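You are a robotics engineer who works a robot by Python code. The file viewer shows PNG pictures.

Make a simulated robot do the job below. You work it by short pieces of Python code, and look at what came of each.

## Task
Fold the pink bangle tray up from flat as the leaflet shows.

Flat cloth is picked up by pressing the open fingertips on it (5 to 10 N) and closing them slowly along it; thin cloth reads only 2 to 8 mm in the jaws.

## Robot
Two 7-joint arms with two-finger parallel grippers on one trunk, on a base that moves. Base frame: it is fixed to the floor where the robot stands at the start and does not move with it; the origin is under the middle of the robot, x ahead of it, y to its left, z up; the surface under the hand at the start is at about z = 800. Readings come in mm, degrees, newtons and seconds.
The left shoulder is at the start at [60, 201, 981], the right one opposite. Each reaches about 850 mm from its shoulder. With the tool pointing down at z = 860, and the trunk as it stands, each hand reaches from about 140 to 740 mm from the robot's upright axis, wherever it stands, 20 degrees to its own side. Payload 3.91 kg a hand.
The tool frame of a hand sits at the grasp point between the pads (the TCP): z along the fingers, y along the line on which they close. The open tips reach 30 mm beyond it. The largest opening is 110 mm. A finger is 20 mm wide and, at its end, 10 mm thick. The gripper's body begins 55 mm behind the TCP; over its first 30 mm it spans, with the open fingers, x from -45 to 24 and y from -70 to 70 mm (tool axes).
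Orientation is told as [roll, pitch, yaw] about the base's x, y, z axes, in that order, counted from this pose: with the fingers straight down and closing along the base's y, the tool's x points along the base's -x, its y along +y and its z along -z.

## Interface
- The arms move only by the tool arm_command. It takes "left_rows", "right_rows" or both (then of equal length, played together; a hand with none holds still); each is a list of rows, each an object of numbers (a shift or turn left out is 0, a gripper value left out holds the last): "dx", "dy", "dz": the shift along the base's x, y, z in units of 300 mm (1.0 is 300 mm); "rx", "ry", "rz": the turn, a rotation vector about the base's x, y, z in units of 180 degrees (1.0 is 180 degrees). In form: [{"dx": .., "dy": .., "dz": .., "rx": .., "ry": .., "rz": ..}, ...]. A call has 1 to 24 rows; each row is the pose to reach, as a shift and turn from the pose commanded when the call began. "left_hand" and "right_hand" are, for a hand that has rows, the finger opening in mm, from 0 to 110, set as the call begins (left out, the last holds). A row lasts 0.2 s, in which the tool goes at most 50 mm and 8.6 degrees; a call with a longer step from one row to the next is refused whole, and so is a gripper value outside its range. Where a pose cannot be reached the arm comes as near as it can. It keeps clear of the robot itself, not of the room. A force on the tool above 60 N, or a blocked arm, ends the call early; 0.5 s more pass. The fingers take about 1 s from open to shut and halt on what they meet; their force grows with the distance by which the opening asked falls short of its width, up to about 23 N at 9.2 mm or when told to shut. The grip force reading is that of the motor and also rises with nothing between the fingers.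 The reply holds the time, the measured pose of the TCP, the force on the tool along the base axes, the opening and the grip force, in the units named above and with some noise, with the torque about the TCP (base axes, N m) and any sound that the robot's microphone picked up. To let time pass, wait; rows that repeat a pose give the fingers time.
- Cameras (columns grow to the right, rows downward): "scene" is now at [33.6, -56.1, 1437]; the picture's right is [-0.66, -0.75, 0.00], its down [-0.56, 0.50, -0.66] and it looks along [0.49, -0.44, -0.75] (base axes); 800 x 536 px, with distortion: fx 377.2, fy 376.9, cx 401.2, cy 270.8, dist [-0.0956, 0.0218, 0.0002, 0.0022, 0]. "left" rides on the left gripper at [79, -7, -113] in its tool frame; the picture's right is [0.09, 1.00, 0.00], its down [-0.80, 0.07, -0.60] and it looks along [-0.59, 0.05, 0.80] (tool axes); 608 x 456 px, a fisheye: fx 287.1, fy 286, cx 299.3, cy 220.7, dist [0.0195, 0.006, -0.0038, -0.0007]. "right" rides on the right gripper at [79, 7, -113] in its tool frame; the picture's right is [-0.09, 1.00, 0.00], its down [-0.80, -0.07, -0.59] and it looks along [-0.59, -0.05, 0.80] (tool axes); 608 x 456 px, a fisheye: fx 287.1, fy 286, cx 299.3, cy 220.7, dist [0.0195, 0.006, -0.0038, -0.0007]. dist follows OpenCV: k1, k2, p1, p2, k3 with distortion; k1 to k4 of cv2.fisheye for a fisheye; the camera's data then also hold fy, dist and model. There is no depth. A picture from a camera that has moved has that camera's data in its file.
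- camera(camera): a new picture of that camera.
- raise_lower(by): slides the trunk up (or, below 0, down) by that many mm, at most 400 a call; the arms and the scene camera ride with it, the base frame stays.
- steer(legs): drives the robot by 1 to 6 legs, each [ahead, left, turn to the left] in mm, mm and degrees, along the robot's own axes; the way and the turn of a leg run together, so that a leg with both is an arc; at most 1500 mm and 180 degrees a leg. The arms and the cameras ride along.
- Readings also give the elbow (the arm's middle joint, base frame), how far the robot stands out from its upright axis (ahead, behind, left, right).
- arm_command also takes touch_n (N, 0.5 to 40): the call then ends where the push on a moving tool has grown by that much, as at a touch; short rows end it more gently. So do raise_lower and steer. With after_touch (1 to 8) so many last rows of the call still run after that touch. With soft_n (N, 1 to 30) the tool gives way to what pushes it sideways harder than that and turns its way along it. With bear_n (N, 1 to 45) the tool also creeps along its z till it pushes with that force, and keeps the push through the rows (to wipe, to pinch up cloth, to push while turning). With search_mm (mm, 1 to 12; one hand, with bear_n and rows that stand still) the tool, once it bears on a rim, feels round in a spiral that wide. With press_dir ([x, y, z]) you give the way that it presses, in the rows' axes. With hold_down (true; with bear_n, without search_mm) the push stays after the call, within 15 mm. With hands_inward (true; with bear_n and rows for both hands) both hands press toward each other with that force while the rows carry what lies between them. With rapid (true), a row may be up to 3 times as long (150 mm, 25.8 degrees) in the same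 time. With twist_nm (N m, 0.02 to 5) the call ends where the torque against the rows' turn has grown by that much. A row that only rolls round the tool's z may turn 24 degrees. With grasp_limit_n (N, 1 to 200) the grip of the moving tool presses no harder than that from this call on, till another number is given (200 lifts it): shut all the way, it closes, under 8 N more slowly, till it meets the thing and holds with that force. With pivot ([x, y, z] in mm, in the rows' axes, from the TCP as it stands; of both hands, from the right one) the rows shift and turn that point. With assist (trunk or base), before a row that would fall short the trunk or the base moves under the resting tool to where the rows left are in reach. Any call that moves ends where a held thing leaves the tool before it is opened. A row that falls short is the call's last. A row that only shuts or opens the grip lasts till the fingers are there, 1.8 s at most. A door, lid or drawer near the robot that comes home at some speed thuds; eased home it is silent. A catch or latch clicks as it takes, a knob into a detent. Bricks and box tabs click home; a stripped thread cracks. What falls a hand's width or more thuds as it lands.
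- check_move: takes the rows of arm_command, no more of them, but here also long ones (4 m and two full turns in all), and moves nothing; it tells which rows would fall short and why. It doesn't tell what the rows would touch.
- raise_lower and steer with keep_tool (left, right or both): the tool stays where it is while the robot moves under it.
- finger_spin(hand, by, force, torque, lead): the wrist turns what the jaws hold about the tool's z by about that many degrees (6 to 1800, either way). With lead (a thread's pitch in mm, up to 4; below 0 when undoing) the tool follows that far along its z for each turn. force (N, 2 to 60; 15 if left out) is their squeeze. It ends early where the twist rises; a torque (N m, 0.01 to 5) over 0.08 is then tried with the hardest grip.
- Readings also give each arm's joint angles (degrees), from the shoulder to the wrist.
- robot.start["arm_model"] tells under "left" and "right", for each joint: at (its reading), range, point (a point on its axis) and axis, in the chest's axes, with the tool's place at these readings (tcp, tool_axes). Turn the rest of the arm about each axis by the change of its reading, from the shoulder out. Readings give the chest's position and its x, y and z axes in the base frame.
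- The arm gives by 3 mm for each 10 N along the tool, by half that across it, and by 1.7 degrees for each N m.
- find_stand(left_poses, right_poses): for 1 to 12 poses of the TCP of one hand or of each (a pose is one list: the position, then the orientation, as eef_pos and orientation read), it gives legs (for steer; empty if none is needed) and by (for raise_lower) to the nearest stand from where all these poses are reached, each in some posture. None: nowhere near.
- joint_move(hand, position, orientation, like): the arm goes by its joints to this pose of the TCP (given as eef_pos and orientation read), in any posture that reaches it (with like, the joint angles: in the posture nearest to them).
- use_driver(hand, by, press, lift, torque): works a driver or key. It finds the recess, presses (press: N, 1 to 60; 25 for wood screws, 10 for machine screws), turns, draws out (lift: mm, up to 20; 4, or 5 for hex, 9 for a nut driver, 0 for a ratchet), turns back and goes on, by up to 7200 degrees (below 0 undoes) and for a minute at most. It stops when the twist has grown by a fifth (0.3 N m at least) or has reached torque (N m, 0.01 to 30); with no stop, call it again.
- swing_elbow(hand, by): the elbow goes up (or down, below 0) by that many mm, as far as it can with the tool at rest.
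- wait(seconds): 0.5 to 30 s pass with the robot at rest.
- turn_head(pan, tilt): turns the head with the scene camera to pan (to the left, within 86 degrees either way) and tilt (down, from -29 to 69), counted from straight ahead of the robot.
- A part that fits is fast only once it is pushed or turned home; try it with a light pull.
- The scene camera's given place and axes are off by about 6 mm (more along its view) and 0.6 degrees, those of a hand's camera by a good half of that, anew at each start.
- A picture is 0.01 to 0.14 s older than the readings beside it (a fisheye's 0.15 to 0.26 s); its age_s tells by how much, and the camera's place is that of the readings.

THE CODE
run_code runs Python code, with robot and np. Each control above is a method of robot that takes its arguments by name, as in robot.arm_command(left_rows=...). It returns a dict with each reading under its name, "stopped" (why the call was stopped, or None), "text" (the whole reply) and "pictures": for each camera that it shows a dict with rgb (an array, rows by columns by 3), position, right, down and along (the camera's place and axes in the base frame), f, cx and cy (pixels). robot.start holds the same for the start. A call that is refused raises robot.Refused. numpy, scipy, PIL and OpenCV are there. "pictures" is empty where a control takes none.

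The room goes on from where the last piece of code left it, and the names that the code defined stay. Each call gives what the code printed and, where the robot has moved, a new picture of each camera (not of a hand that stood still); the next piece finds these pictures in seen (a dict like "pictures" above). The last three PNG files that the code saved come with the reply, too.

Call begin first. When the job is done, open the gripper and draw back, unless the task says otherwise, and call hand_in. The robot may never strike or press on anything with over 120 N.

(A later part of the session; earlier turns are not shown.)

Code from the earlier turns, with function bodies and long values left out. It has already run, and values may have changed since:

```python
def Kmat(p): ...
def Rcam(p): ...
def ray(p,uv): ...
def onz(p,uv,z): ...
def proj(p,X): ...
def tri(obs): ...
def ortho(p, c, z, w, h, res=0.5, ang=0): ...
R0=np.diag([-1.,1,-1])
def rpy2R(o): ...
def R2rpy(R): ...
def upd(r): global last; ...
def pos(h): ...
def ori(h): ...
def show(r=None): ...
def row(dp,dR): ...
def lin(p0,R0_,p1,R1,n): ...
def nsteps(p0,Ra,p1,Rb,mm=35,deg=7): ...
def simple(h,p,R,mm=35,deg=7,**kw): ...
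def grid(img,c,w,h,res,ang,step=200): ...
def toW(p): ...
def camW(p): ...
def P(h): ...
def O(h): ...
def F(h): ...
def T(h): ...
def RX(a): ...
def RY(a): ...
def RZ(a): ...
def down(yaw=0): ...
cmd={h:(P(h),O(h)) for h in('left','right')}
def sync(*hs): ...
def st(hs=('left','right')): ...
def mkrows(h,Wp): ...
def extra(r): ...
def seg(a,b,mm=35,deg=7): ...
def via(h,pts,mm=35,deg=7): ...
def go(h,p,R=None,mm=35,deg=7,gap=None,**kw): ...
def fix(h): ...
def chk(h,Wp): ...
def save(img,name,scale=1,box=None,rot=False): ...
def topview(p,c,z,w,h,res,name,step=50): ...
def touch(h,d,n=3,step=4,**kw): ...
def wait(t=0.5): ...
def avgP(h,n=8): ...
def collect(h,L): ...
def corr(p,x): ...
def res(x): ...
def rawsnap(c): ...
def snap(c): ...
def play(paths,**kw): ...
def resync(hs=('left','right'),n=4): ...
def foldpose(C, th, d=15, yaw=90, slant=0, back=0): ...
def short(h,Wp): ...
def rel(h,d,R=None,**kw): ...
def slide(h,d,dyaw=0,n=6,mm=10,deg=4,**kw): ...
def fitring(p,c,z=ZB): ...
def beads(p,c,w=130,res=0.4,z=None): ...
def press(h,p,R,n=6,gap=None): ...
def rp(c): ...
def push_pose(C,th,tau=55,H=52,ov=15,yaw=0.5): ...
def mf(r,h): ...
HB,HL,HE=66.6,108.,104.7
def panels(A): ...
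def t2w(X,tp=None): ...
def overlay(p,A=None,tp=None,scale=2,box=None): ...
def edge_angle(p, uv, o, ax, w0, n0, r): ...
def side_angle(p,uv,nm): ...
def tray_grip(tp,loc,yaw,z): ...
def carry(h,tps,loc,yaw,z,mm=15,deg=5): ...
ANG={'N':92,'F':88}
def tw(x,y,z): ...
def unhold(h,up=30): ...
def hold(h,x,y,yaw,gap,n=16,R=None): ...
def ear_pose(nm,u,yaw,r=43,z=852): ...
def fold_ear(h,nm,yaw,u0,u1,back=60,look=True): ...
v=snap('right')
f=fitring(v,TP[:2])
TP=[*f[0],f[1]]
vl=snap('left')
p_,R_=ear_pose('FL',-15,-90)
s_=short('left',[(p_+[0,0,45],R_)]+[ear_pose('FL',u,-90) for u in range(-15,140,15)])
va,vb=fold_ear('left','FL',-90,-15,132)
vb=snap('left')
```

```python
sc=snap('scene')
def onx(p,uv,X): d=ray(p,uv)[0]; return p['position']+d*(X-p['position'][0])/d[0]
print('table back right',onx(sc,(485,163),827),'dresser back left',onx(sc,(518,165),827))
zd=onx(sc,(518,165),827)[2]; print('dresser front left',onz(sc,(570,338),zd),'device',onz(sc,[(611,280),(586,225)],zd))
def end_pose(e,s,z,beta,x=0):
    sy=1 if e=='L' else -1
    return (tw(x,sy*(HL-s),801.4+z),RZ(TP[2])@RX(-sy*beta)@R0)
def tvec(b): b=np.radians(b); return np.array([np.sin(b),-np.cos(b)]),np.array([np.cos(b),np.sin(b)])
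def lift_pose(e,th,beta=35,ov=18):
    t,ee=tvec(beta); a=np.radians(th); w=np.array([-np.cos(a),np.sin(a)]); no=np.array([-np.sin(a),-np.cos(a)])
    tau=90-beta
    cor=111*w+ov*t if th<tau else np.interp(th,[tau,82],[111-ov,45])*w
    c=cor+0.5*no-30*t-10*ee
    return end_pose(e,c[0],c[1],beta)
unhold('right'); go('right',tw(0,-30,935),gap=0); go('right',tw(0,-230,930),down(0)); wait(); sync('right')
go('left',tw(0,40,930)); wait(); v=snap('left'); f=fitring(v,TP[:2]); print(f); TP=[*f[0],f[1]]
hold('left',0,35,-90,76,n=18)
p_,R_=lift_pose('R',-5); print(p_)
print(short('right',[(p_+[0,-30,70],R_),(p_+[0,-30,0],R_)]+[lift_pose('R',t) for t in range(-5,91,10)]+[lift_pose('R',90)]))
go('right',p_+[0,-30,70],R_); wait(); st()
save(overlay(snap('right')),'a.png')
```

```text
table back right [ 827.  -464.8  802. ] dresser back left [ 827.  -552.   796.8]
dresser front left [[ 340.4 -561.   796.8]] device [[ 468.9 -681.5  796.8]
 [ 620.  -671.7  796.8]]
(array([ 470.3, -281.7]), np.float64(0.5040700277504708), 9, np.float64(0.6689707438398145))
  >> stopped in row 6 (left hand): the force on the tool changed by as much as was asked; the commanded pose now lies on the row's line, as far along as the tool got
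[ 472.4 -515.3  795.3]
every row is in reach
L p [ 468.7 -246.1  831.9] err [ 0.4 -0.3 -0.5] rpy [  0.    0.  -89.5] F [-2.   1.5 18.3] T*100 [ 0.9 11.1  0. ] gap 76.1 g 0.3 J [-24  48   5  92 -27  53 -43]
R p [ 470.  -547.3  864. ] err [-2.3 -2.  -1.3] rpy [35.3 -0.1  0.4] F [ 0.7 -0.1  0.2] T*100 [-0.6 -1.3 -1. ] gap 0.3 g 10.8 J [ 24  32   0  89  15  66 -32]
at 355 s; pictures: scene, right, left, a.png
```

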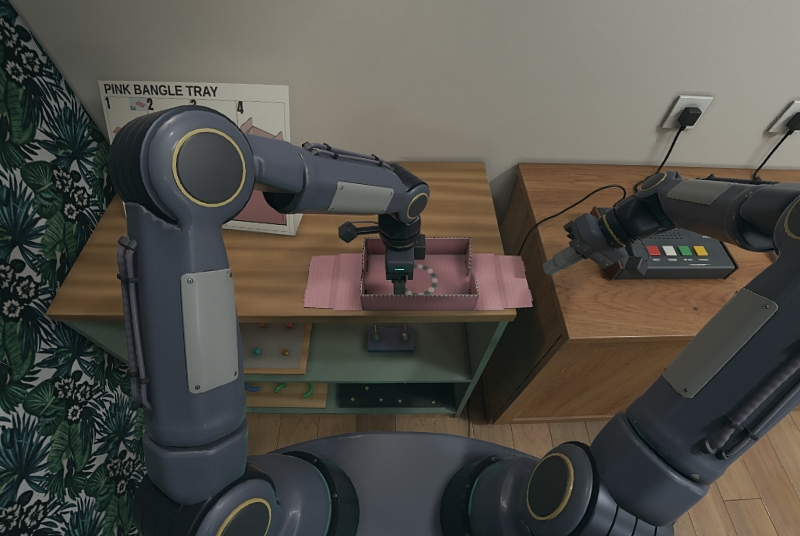

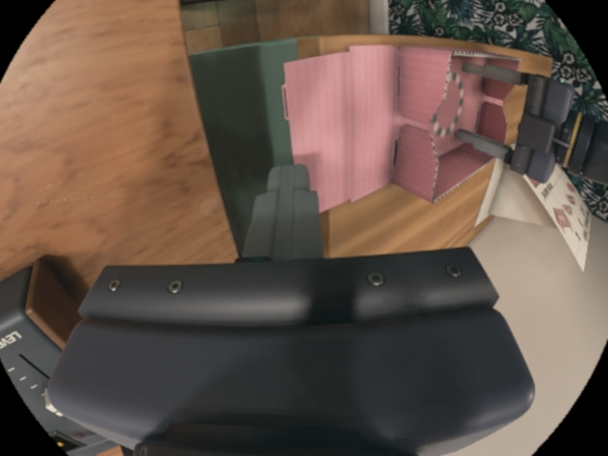

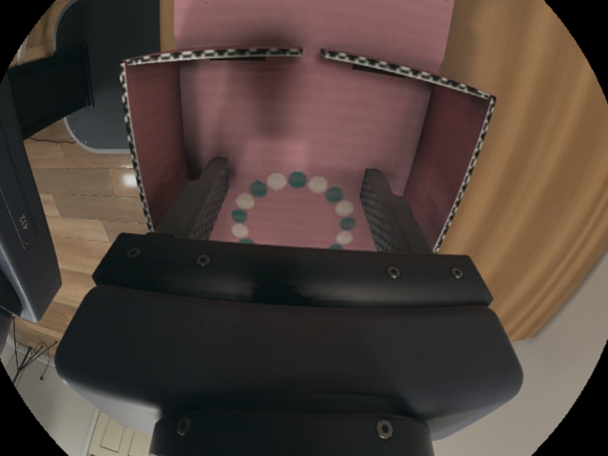

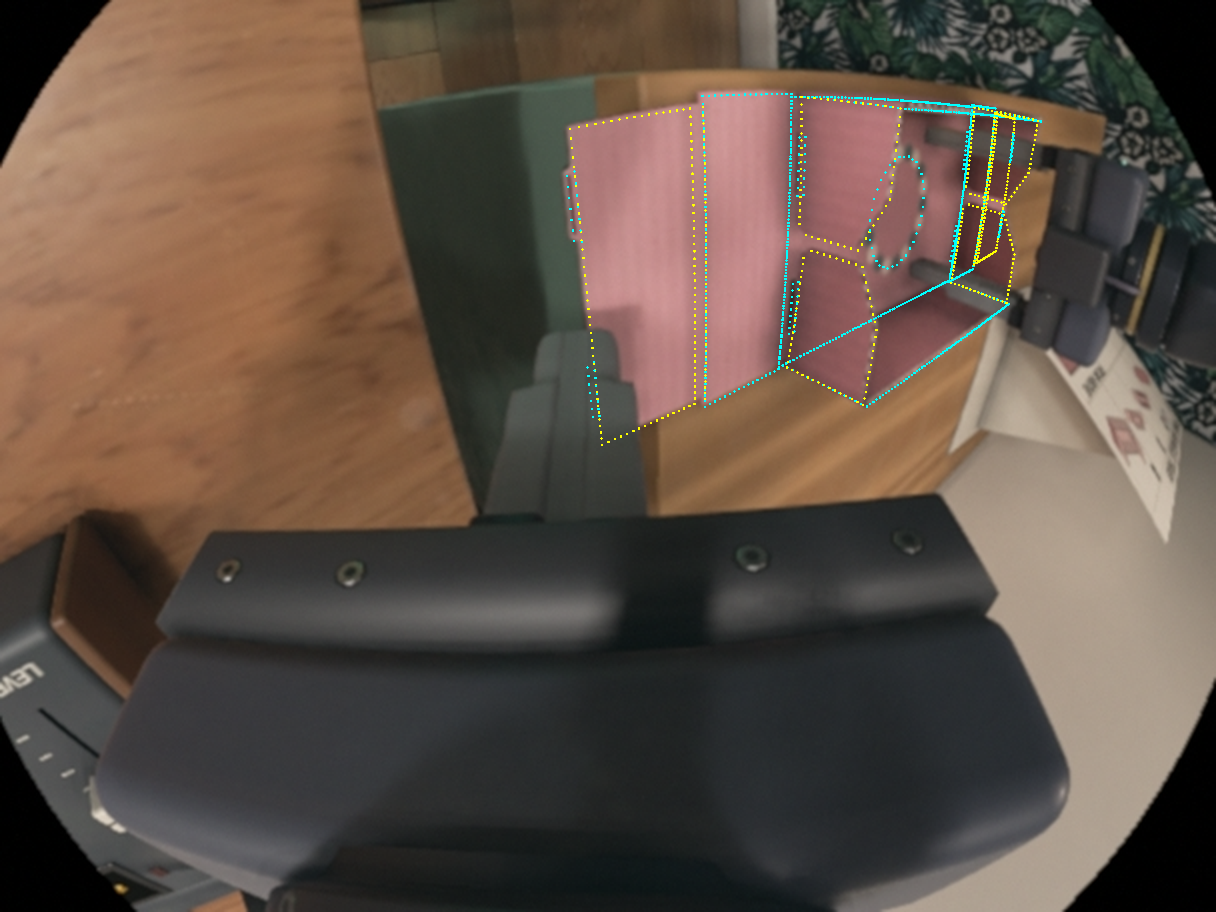

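```python
v=snap('right'); sc=snap('scene')
for z in (790,797,804): print(z,onz(v,[(180,0),(205,130),(237,256)],z)[:,1],onz(sc,[(570,338),(544,252)],z)[:,1])
def lowcorner(pose,sy=-1):
    p,R=pose; return p+R@np.array([0,sy*70,-55.])
BL=27
a0=lift_pose('R',-3,BL,17); print(a0[0],lowcorner(a0))
go('right',cmd['right'][0]+[0,15,0],a0[1]); wait(); sync('right')
t_=a0[1][:,2]
go('right',a0[0]+[0,-5,0]-t_*45,a0[1],mm=15); st('right')
save(overlay(snap('right')),'a.png')
```

```text
790 [-556.2 -555.1 -555.1] [-564.9 -559.2]
797 [-558. -557. -557.] [-561.4 -555.8]
804 [-559.9 -558.9 -558.9] [-558.  -552.4]
[ 472.4 -515.3  802.1] [ 473.1 -602.7  819.4]
R p [ 470.6 -541.9  842.1] err [-2.  -1.1 -0.1] rpy [27.1  0.   0.5] F [0.5 0.  0.3] T*100 [-1.1  2.8 -1. ] gap 0.3 g 10.9 J [ 19  33  -3  92   9  58 -27]
at 357 s; pictures: scene, right, a.png
```

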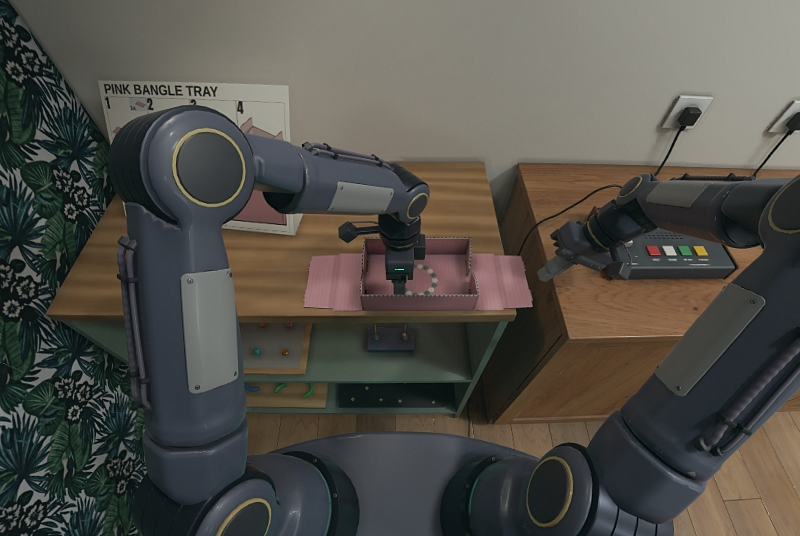

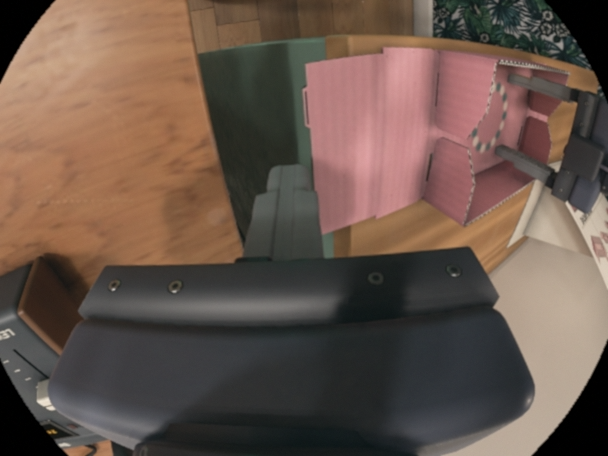

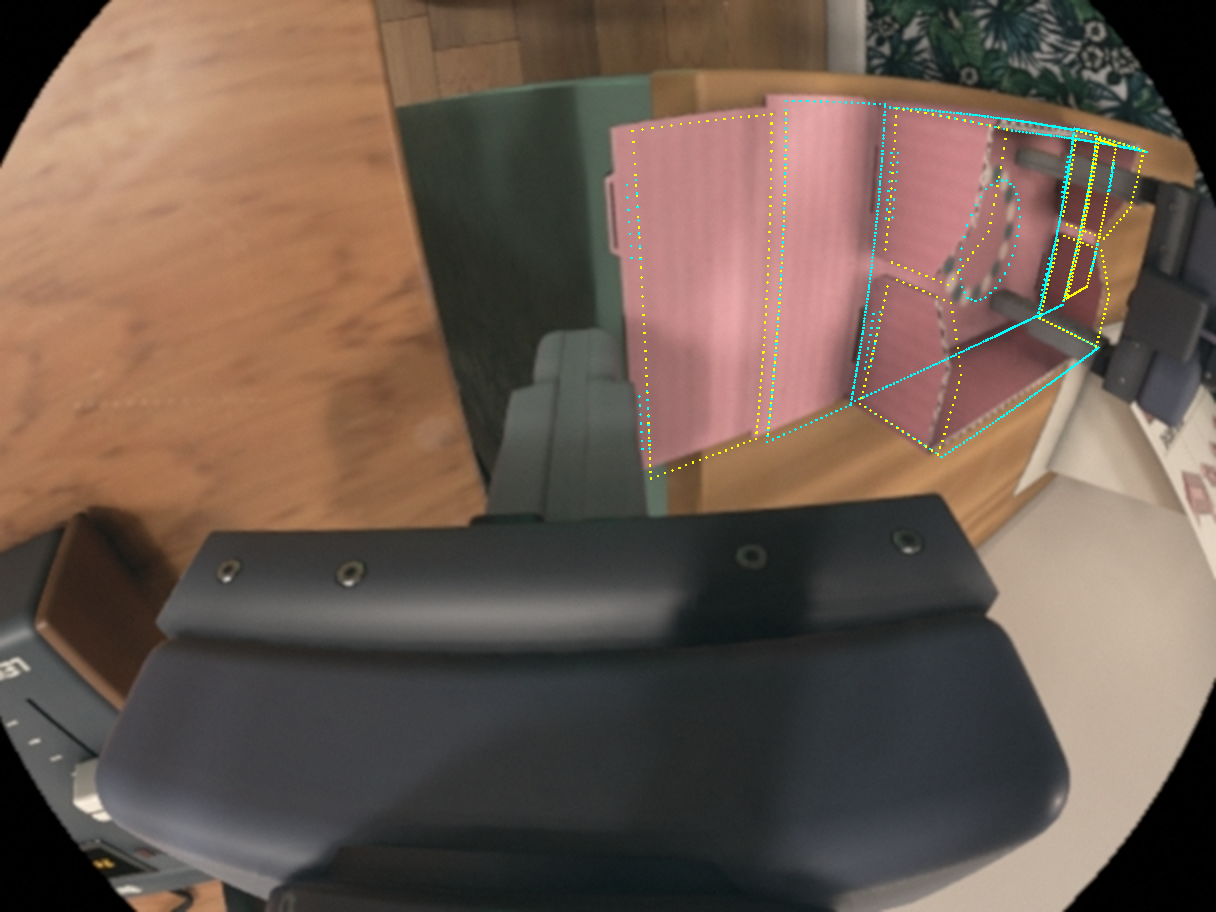

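```python
cmd['right']=(cmd['right'][0]+[-1.5,-1,0],cmd['right'][1])
r=go('right',a0[0]+[0,-5,0],a0[1],mm=5,touch_n=4); st('right')
if not r['bad']:
    go('right',*a0,mm=3); wait(); va=snap('right')
    r=play({'right':[lift_pose('R',t,BL,17) for t in np.arange(0,40.1,2.5)]+[lift_pose('R',40,BL,17)]*3}); st(); print(mf(r,'right'))
    save(np.hstack([overlay(va,ANG,box=(200,0,608,300),scale=2),overlay(snap('right'),{**ANG,'R':40},box=(200,0,608,300),scale=2)]),'a.png')
```

```text
R p [ 475.2 -518.7  802. ] err [ 2.8  1.7 -0.1] rpy [27.1  0.   0.5] F [-1.  -0.2  0.3] T*100 [-2.2  0.2  1. ] gap 0.3 g 10.8 J [ 18  38  -2  94  10  51 -27]
L p [ 468.8 -246.2  831.9] err [ 0.5 -0.4 -0.5] rpy [  0.   -0.1 -89.5] F [-1.9  2.  17.6] T*100 [ 3.7 12.3  1. ] gap 76.2 g 0.4 J [-24  48   5  92 -27  53 -43]
R p [ 473.5 -490.3  880. ] err [ 1.3 -0.5  0.6] rpy [27.  -0.1  0.4] F [ 1.7 -1.1 -0.4] T*100 [-3.5 -4.7  1. ] gap 0.3 g 10.5 J [ 11  29  -2  95   9  58 -18]
[ 1.  -1.7 -0.4]
at 365 s; pictures: scene, right, a.png
```

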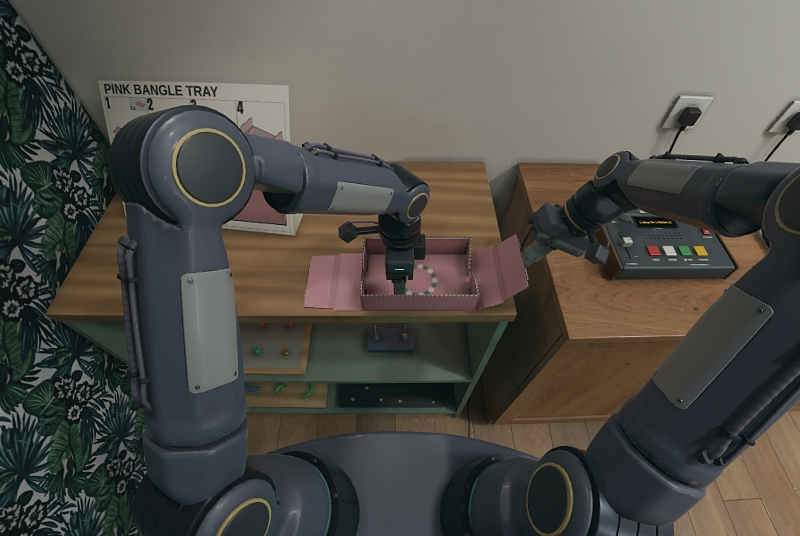

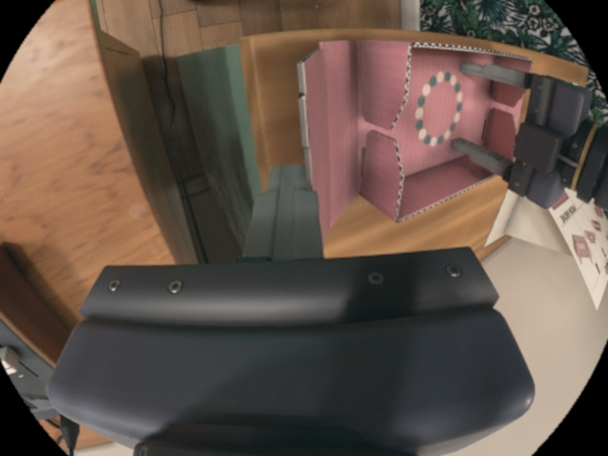

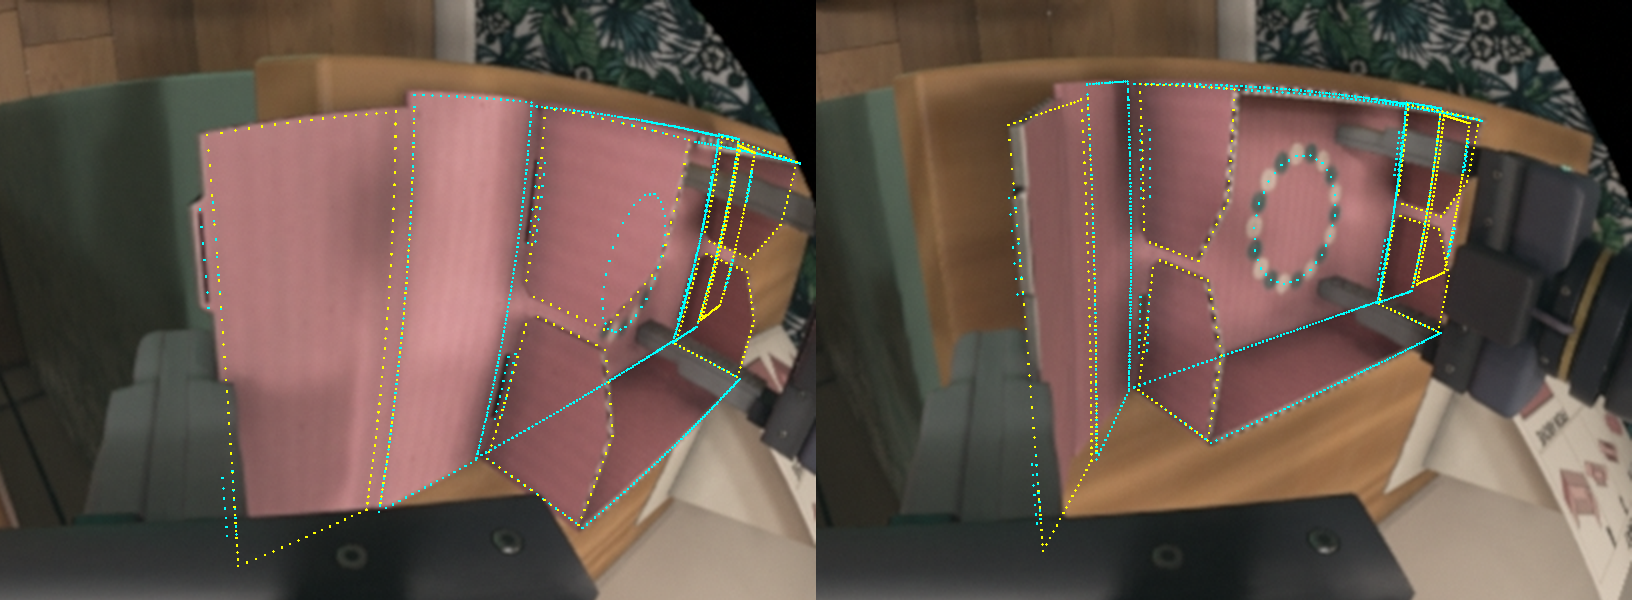

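```python
r=play({'right':[lift_pose('R',t,BL,17) for t in np.r_[np.arange(42.5,63,2.5),np.arange(64,82.1,1.5)]]+[lift_pose('R',82,BL,17)]*3}); st('right'); print(mf(r,'right'))
for t in (85,88,91,94):
    r=play({'right':[lift_pose('R',t,BL,17)]*4}); m=mf(r,'right'); print(t,P('right'),m)
    if np.linalg.norm(m)>6.5: break
va=snap('right')
save(overlay(va,{**ANG,'R':90},box=(200,0,608,300),scale=3),'a.png')
```

```text
R p [ 474.5 -417.8  870.6] err [2.9 1.2 2.5] rpy [27.   0.   0.4] F [-0.5 -2.3 -0.9] T*100 [-4.8  1.3  4. ] gap 0.3 g 10.1 J [  4  31   0  99   9  51 -11]
[-0.7 -2.2 -0.2]
85 [ 474.4 -416.2  869.6] [-1.1 -1.6 -0.9]
88 [ 473.7 -414.3  868.7] [-0.3 -3.9 -1.4]
91 [ 474.9 -413.6  869.1] [-0.6 -7.7 -1.7]
at 373 s; pictures: scene, right, a.png
```

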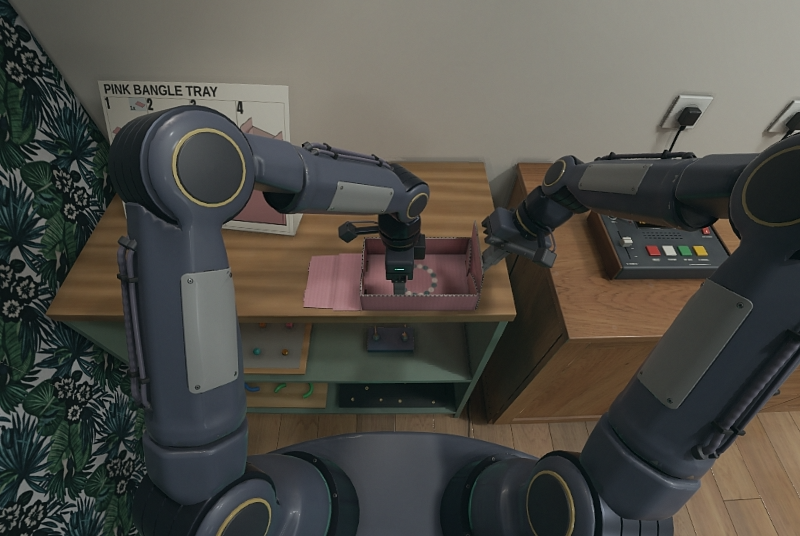

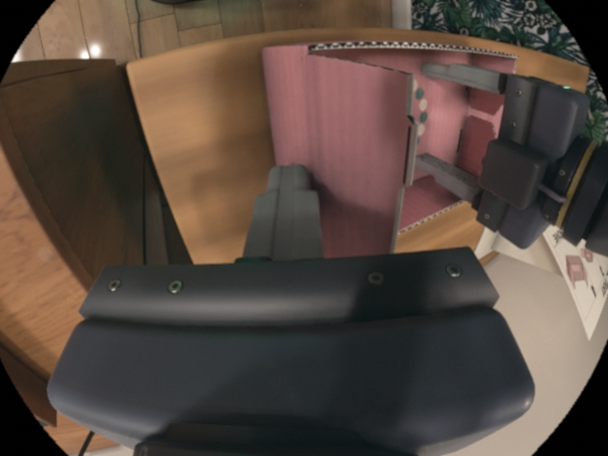

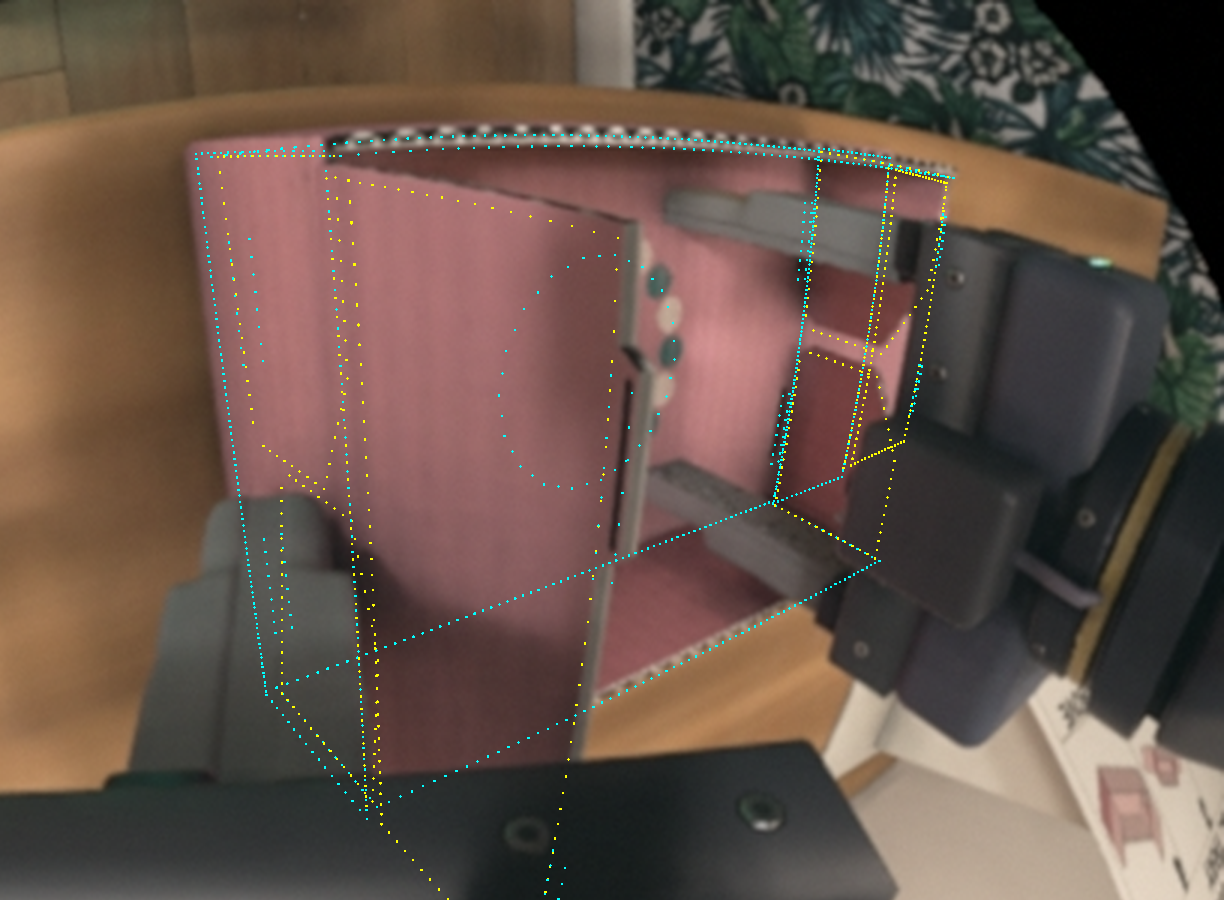

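```python
r=wait(4); print(mf(r,'right'))
t_=cmd['right'][1][:,2]
rel('right',(0,-45,8),mm=5); rel('right',(0,-45,70),mm=15); wait(1); st('right')
va=snap('right')
save(overlay(va,{**ANG,'R':55},box=(200,0,608,300),scale=3),'a.png')
```

```text
[-0.4 -7.9 -1.6]
R p [ 472.5 -499.9  948.5] err [1.  2.  1.9] rpy [27.1  0.   0.5] F [ 0.5  1.5 -0.8] T*100 [-1.3  0.6  3. ] gap 0.3 g 10.6 J [ 10  23  -2  90   8  69 -15]
at 382 s; pictures: scene, right, a.png
```

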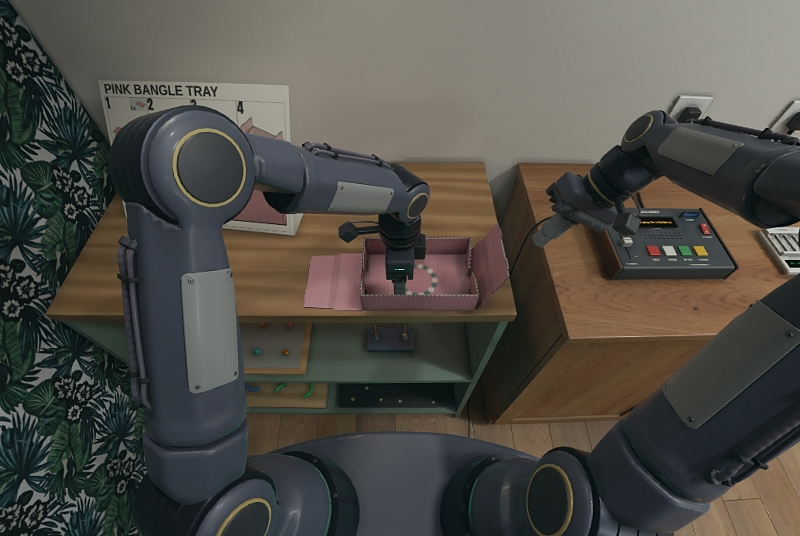

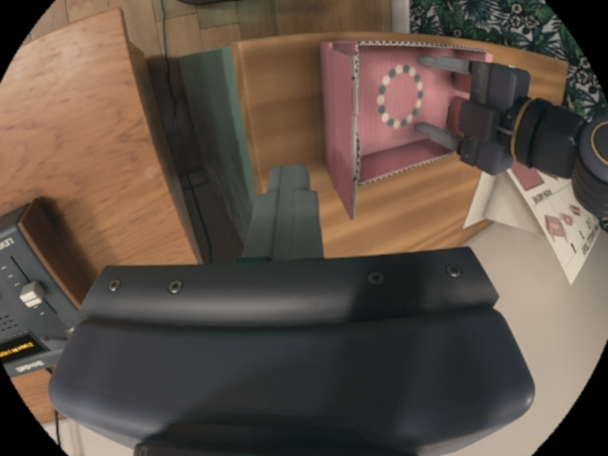

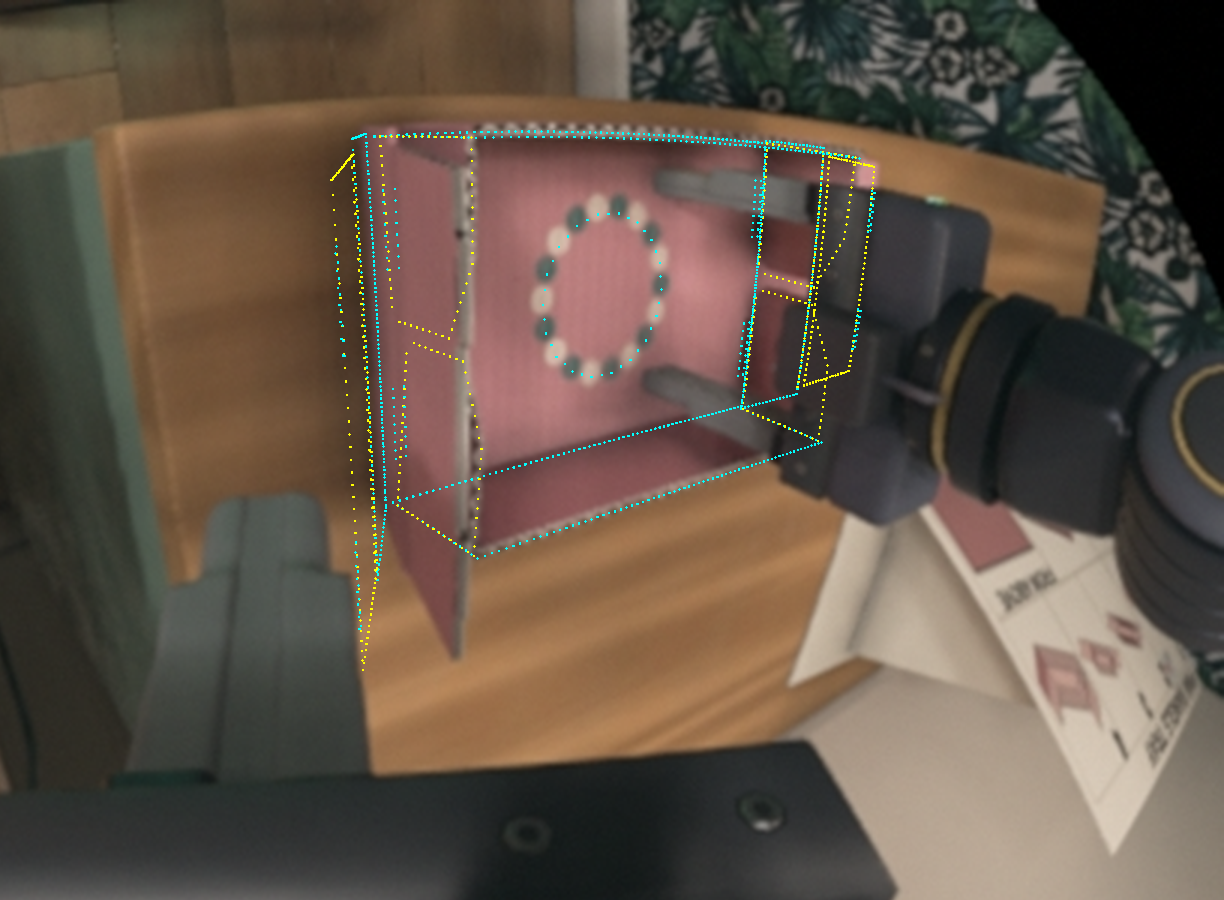

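```python
ANG.update(R=63,Rs=5,Ri=4)
unhold('left'); go('left',tw(0,35,950)); go('left',(400,-40,1000),down(-60)); wait(); sync('left')
go('right',tw(-HB,-120,990),down(45),gap=32)
g=tray_grip(TP,(-HB,0),90,905)
go('right',g[0]+[0,0,70],g[1]); go('right',*g); wait(); sync('right'); go('right',*g); wait()
v=snap('right'); f=fitring(v,TP[:2]); print(f); TP=[*f[0],f[1]]
save(overlay(v),'a.png')
go('right',*tray_grip(TP,(-HB,0),90,848),mm=15)
play({'right':[cmd['right']]*6},right_hand=0,grasp_limit_n=15); st('right')
```

```text
(array([ 469.3, -282.8]), np.float64(0.6127031183897063), 8, np.float64(0.7941407459398775))
R p [ 402.8 -282.5  847.4] err [ 0.   1.  -0.6] rpy [ 0.3  0.  90.6] F [0.8 0.3 2.4] T*100 [-2.2 -5.2  1. ] gap 2.7 g 14.5 J [-18  39  13 107 -34  50 -36]
at 397 s; pictures: scene, right, left, a.png
```

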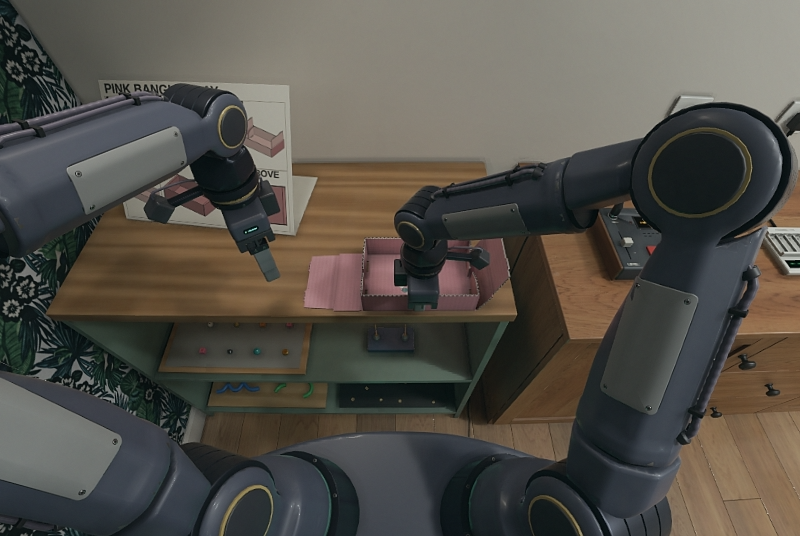

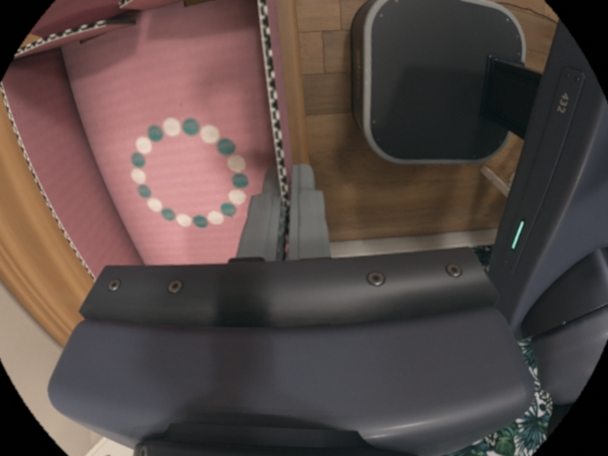

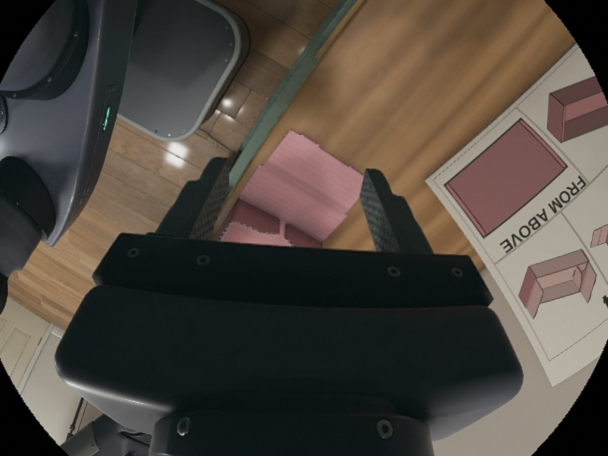

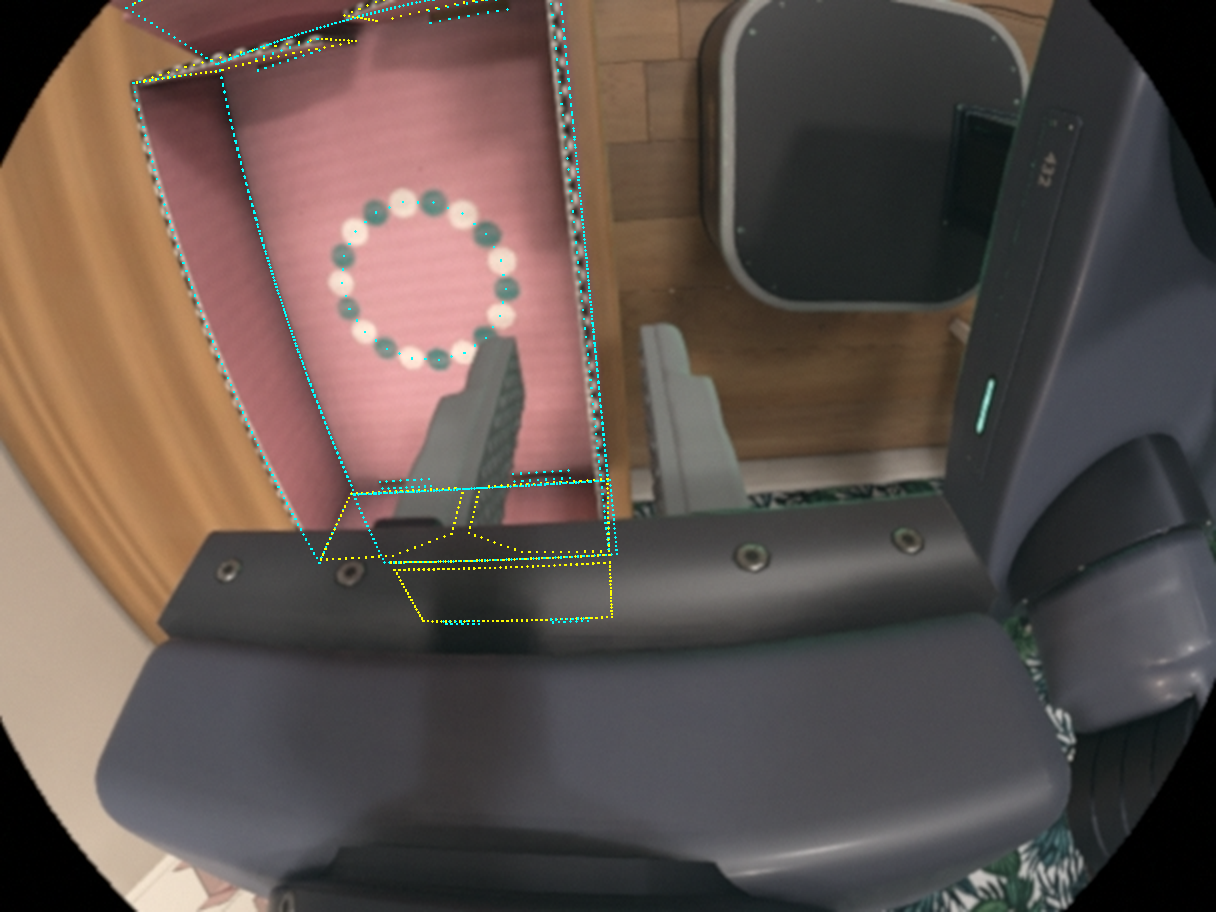

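```python
carry('right',[TP,[565,-282,0]],(-HB,0),90,850.5)
carry('right',[[565,-282,a] for a in range(-5,-181,-5)],(-HB,0),90,850.5); st('right')
carry('right',[[478,-281,-179.4]],(-HB,0),90,850.5); 
rel('right',(0,0,-2)); st('right')
play({'right':[cmd['right']]*4},right_hand=30)
rel('right',(0,0,60),mm=20); wait()
v=snap('right'); f=fitring(v,(478,-281)); print(f); TP=[*f[0],f[1]]
ANG={'N':90,'F':90,'NL':96,'FL':91,'NR':88,'FR':88,'L':63,'Ls':5,'Li':4}
save(overlay(v),'a.png')
rel('right',(0,0,60))
```

```text
R p [ 632.9 -282.5  850.4] err [ 1.3 -0.5 -0.1] rpy [ -0.2   0.  -90. ] F [-1.  -0.4  0.6] T*100 [ 3.9 -1.7  2. ] gap 2.7 g 14.1 J [-27  68 -23  47   2  73 106]
R p [ 544.4 -278.8  846.5] err [-0.2  1.5 -2. ] rpy [ -0.1   0.1 -89.5] F [ 0.4  0.9 -0.8] T*100 [6.3 5.8 0. ] gap 2.7 g 13.9 J [-35  56 -24  75   1  59 108]
(array([ 477.3, -278.3]), np.float64(0.8473005273456784), 5, np.float64(0.8282914749890651))
at 416 s; pictures: scene, right, a.png
```

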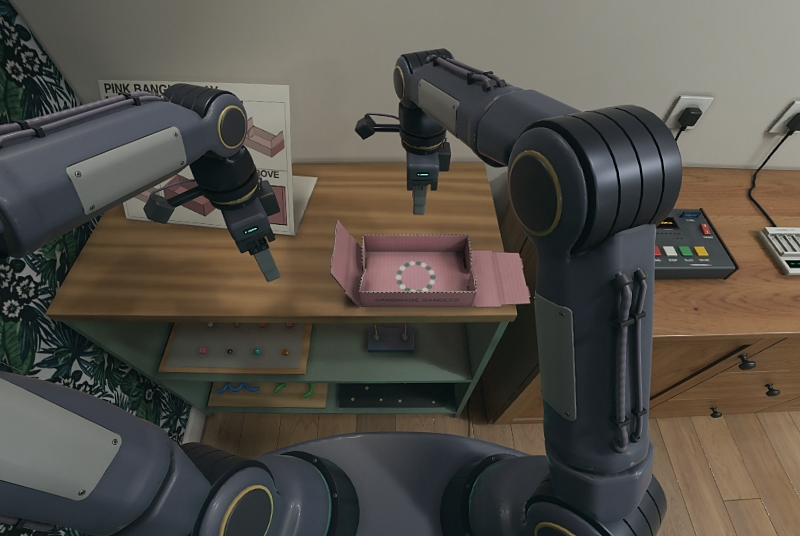

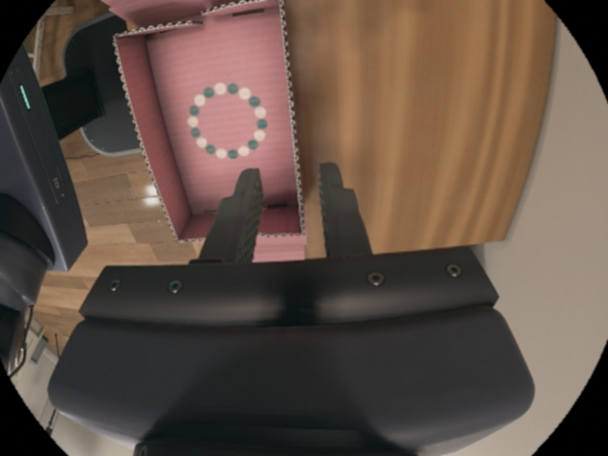

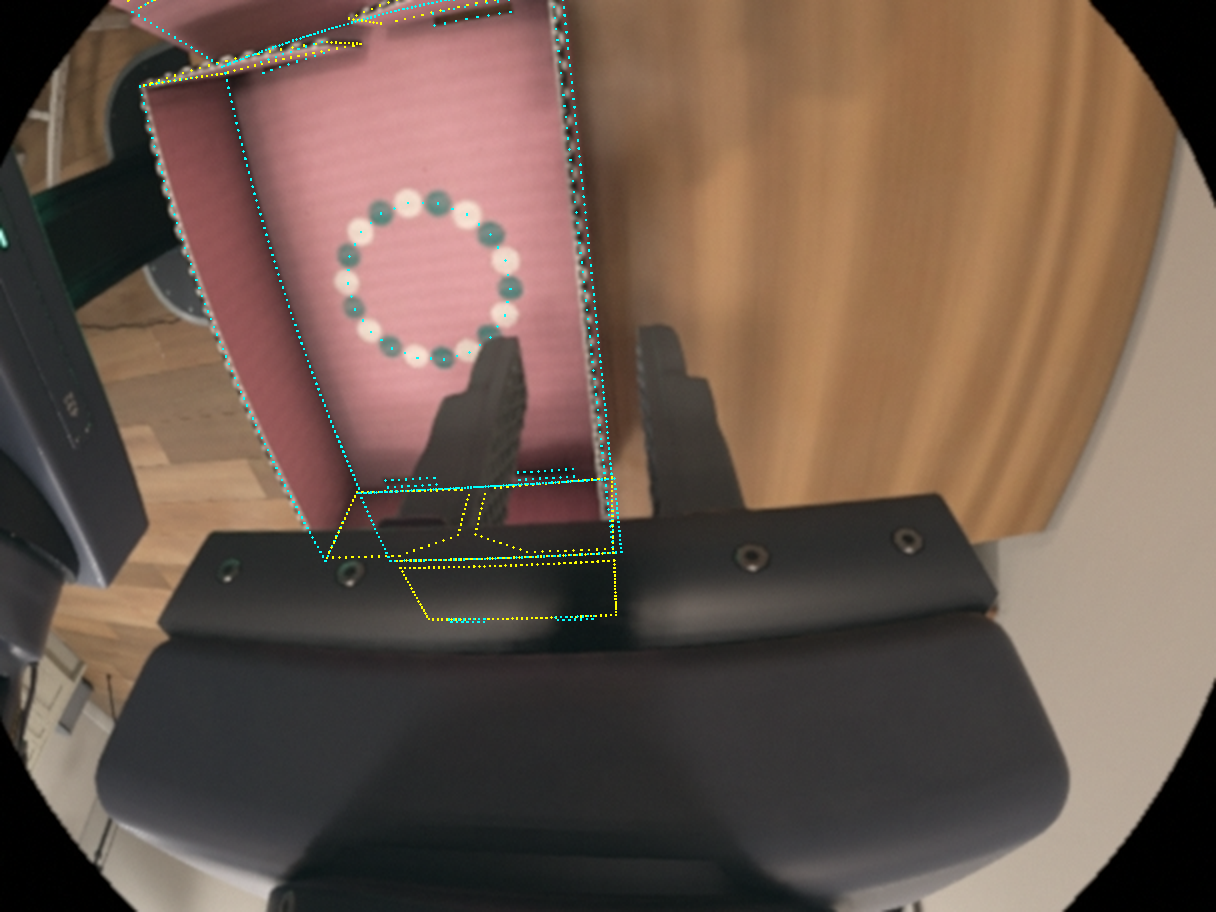

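```python
go('right',tw(0,-230,950),down(0),gap=0); wait(); sync('right')
go('left',tw(0,40,980),down(-89.5),gap=76); go('left',tw(0,40,900)); wait(); sync('left'); v=snap('left'); f=fitring(v,TP[:2]); print(f); TP=[*f[0],f[1]]
hold('left',0,40,-90,76,n=18); v=snap('left'); print(fitring(v,TP[:2]))
a0=lift_pose('R',-3,BL,17); print(a0[0],lowcorner(a0)); t_=a0[1][:,2]
go('right',a0[0]+[0,-5,0]-t_*80,a0[1]); wait(); sync('right')
go('right',a0[0]+[0,-5,0]-t_*40,a0[1],mm=15); wait(); st()
va=snap('right')
r=go('right',a0[0]+[0,-5,0],a0[1],mm=5,touch_n=4); st('right')
if not r['bad']:
    go('right',*a0,mm=3)
    r=play({'right':[lift_pose('R',t,BL,17) for t in np.arange(0,40.1,2.5)]+[lift_pose('R',40,BL,17)]*3}); st(); print(mf(r,'right'))
    save(np.hstack([overlay(va,ANG,box=(200,0,608,300),scale=2),overlay(snap('right'),{**ANG,'R':28,'Rs':13,'Ri':13},box=(200,0,608,300),scale=2)]),'a.png')
```

```text
(array([ 478.7, -278.5]), np.float64(0.608213528062552), 10, np.float64(0.5543857139912234))
  >> stopped in row 6 (left hand): the force on the tool changed by as much as was asked; the commanded pose now lies on the row's line, as far along as the tool got
(array([ 477.5, -278.4]), np.float64(0.618476361544364), 8, np.float64(0.43593128407964343))
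[ 481.2 -512.1  802.1] [ 482.1 -599.5  819.4]
L p [ 478.6 -238.8  832.4] err [ 1.  -3.   0.4] rpy [  0.   -0.1 -89.5] F [-3.2  2.4 18. ] T*100 [11.3 12.1 -2. ] gap 75.9 g 0.1 J [-21  49   6  90 -28  54 -44]
R p [ 480.2 -534.7  837.6] err [-1.2  0.6 -0.2] rpy [27.1  0.2  0.7] F [0.  0.  0.6] T*100 [ 0.4 -0.9 -2. ] gap 0.0 g 0.1 J [ 16  35  -6  91  11  58 -27]
R p [ 480.5 -516.1  802.9] err [-0.7  1.1  0.8] rpy [27.1  0.2  0.7] F [ 0.4 -0.1  0. ] T*100 [-1.3  0.6 -2. ] gap 0.0 g 0.3 J [ 16  38  -5  93  12  52 -28]
L p [ 478.7 -238.9  832.4] err [ 1.1 -3.1  0.4] rpy [  0.   -0.1 -89.5] F [-2.5  1.3 17.6] T*100 [3.9 9.1 2. ] gap 75.9 g 0.0 J [-21  49   6  90 -28  54 -44]
R p [ 480.8 -487.7  880.9] err [-0.1 -1.   1.5] rpy [27.   0.1  0.6] F [-0.3 -1.7  1.4] T*100 [-2.2  0.2  0. ] gap 0.0 g 0.0 J [  9  30  -5  94  10  59 -19]
[-0.8 -1.5 -0.3]
at 439 s; pictures: scene, right, left, a.png
```

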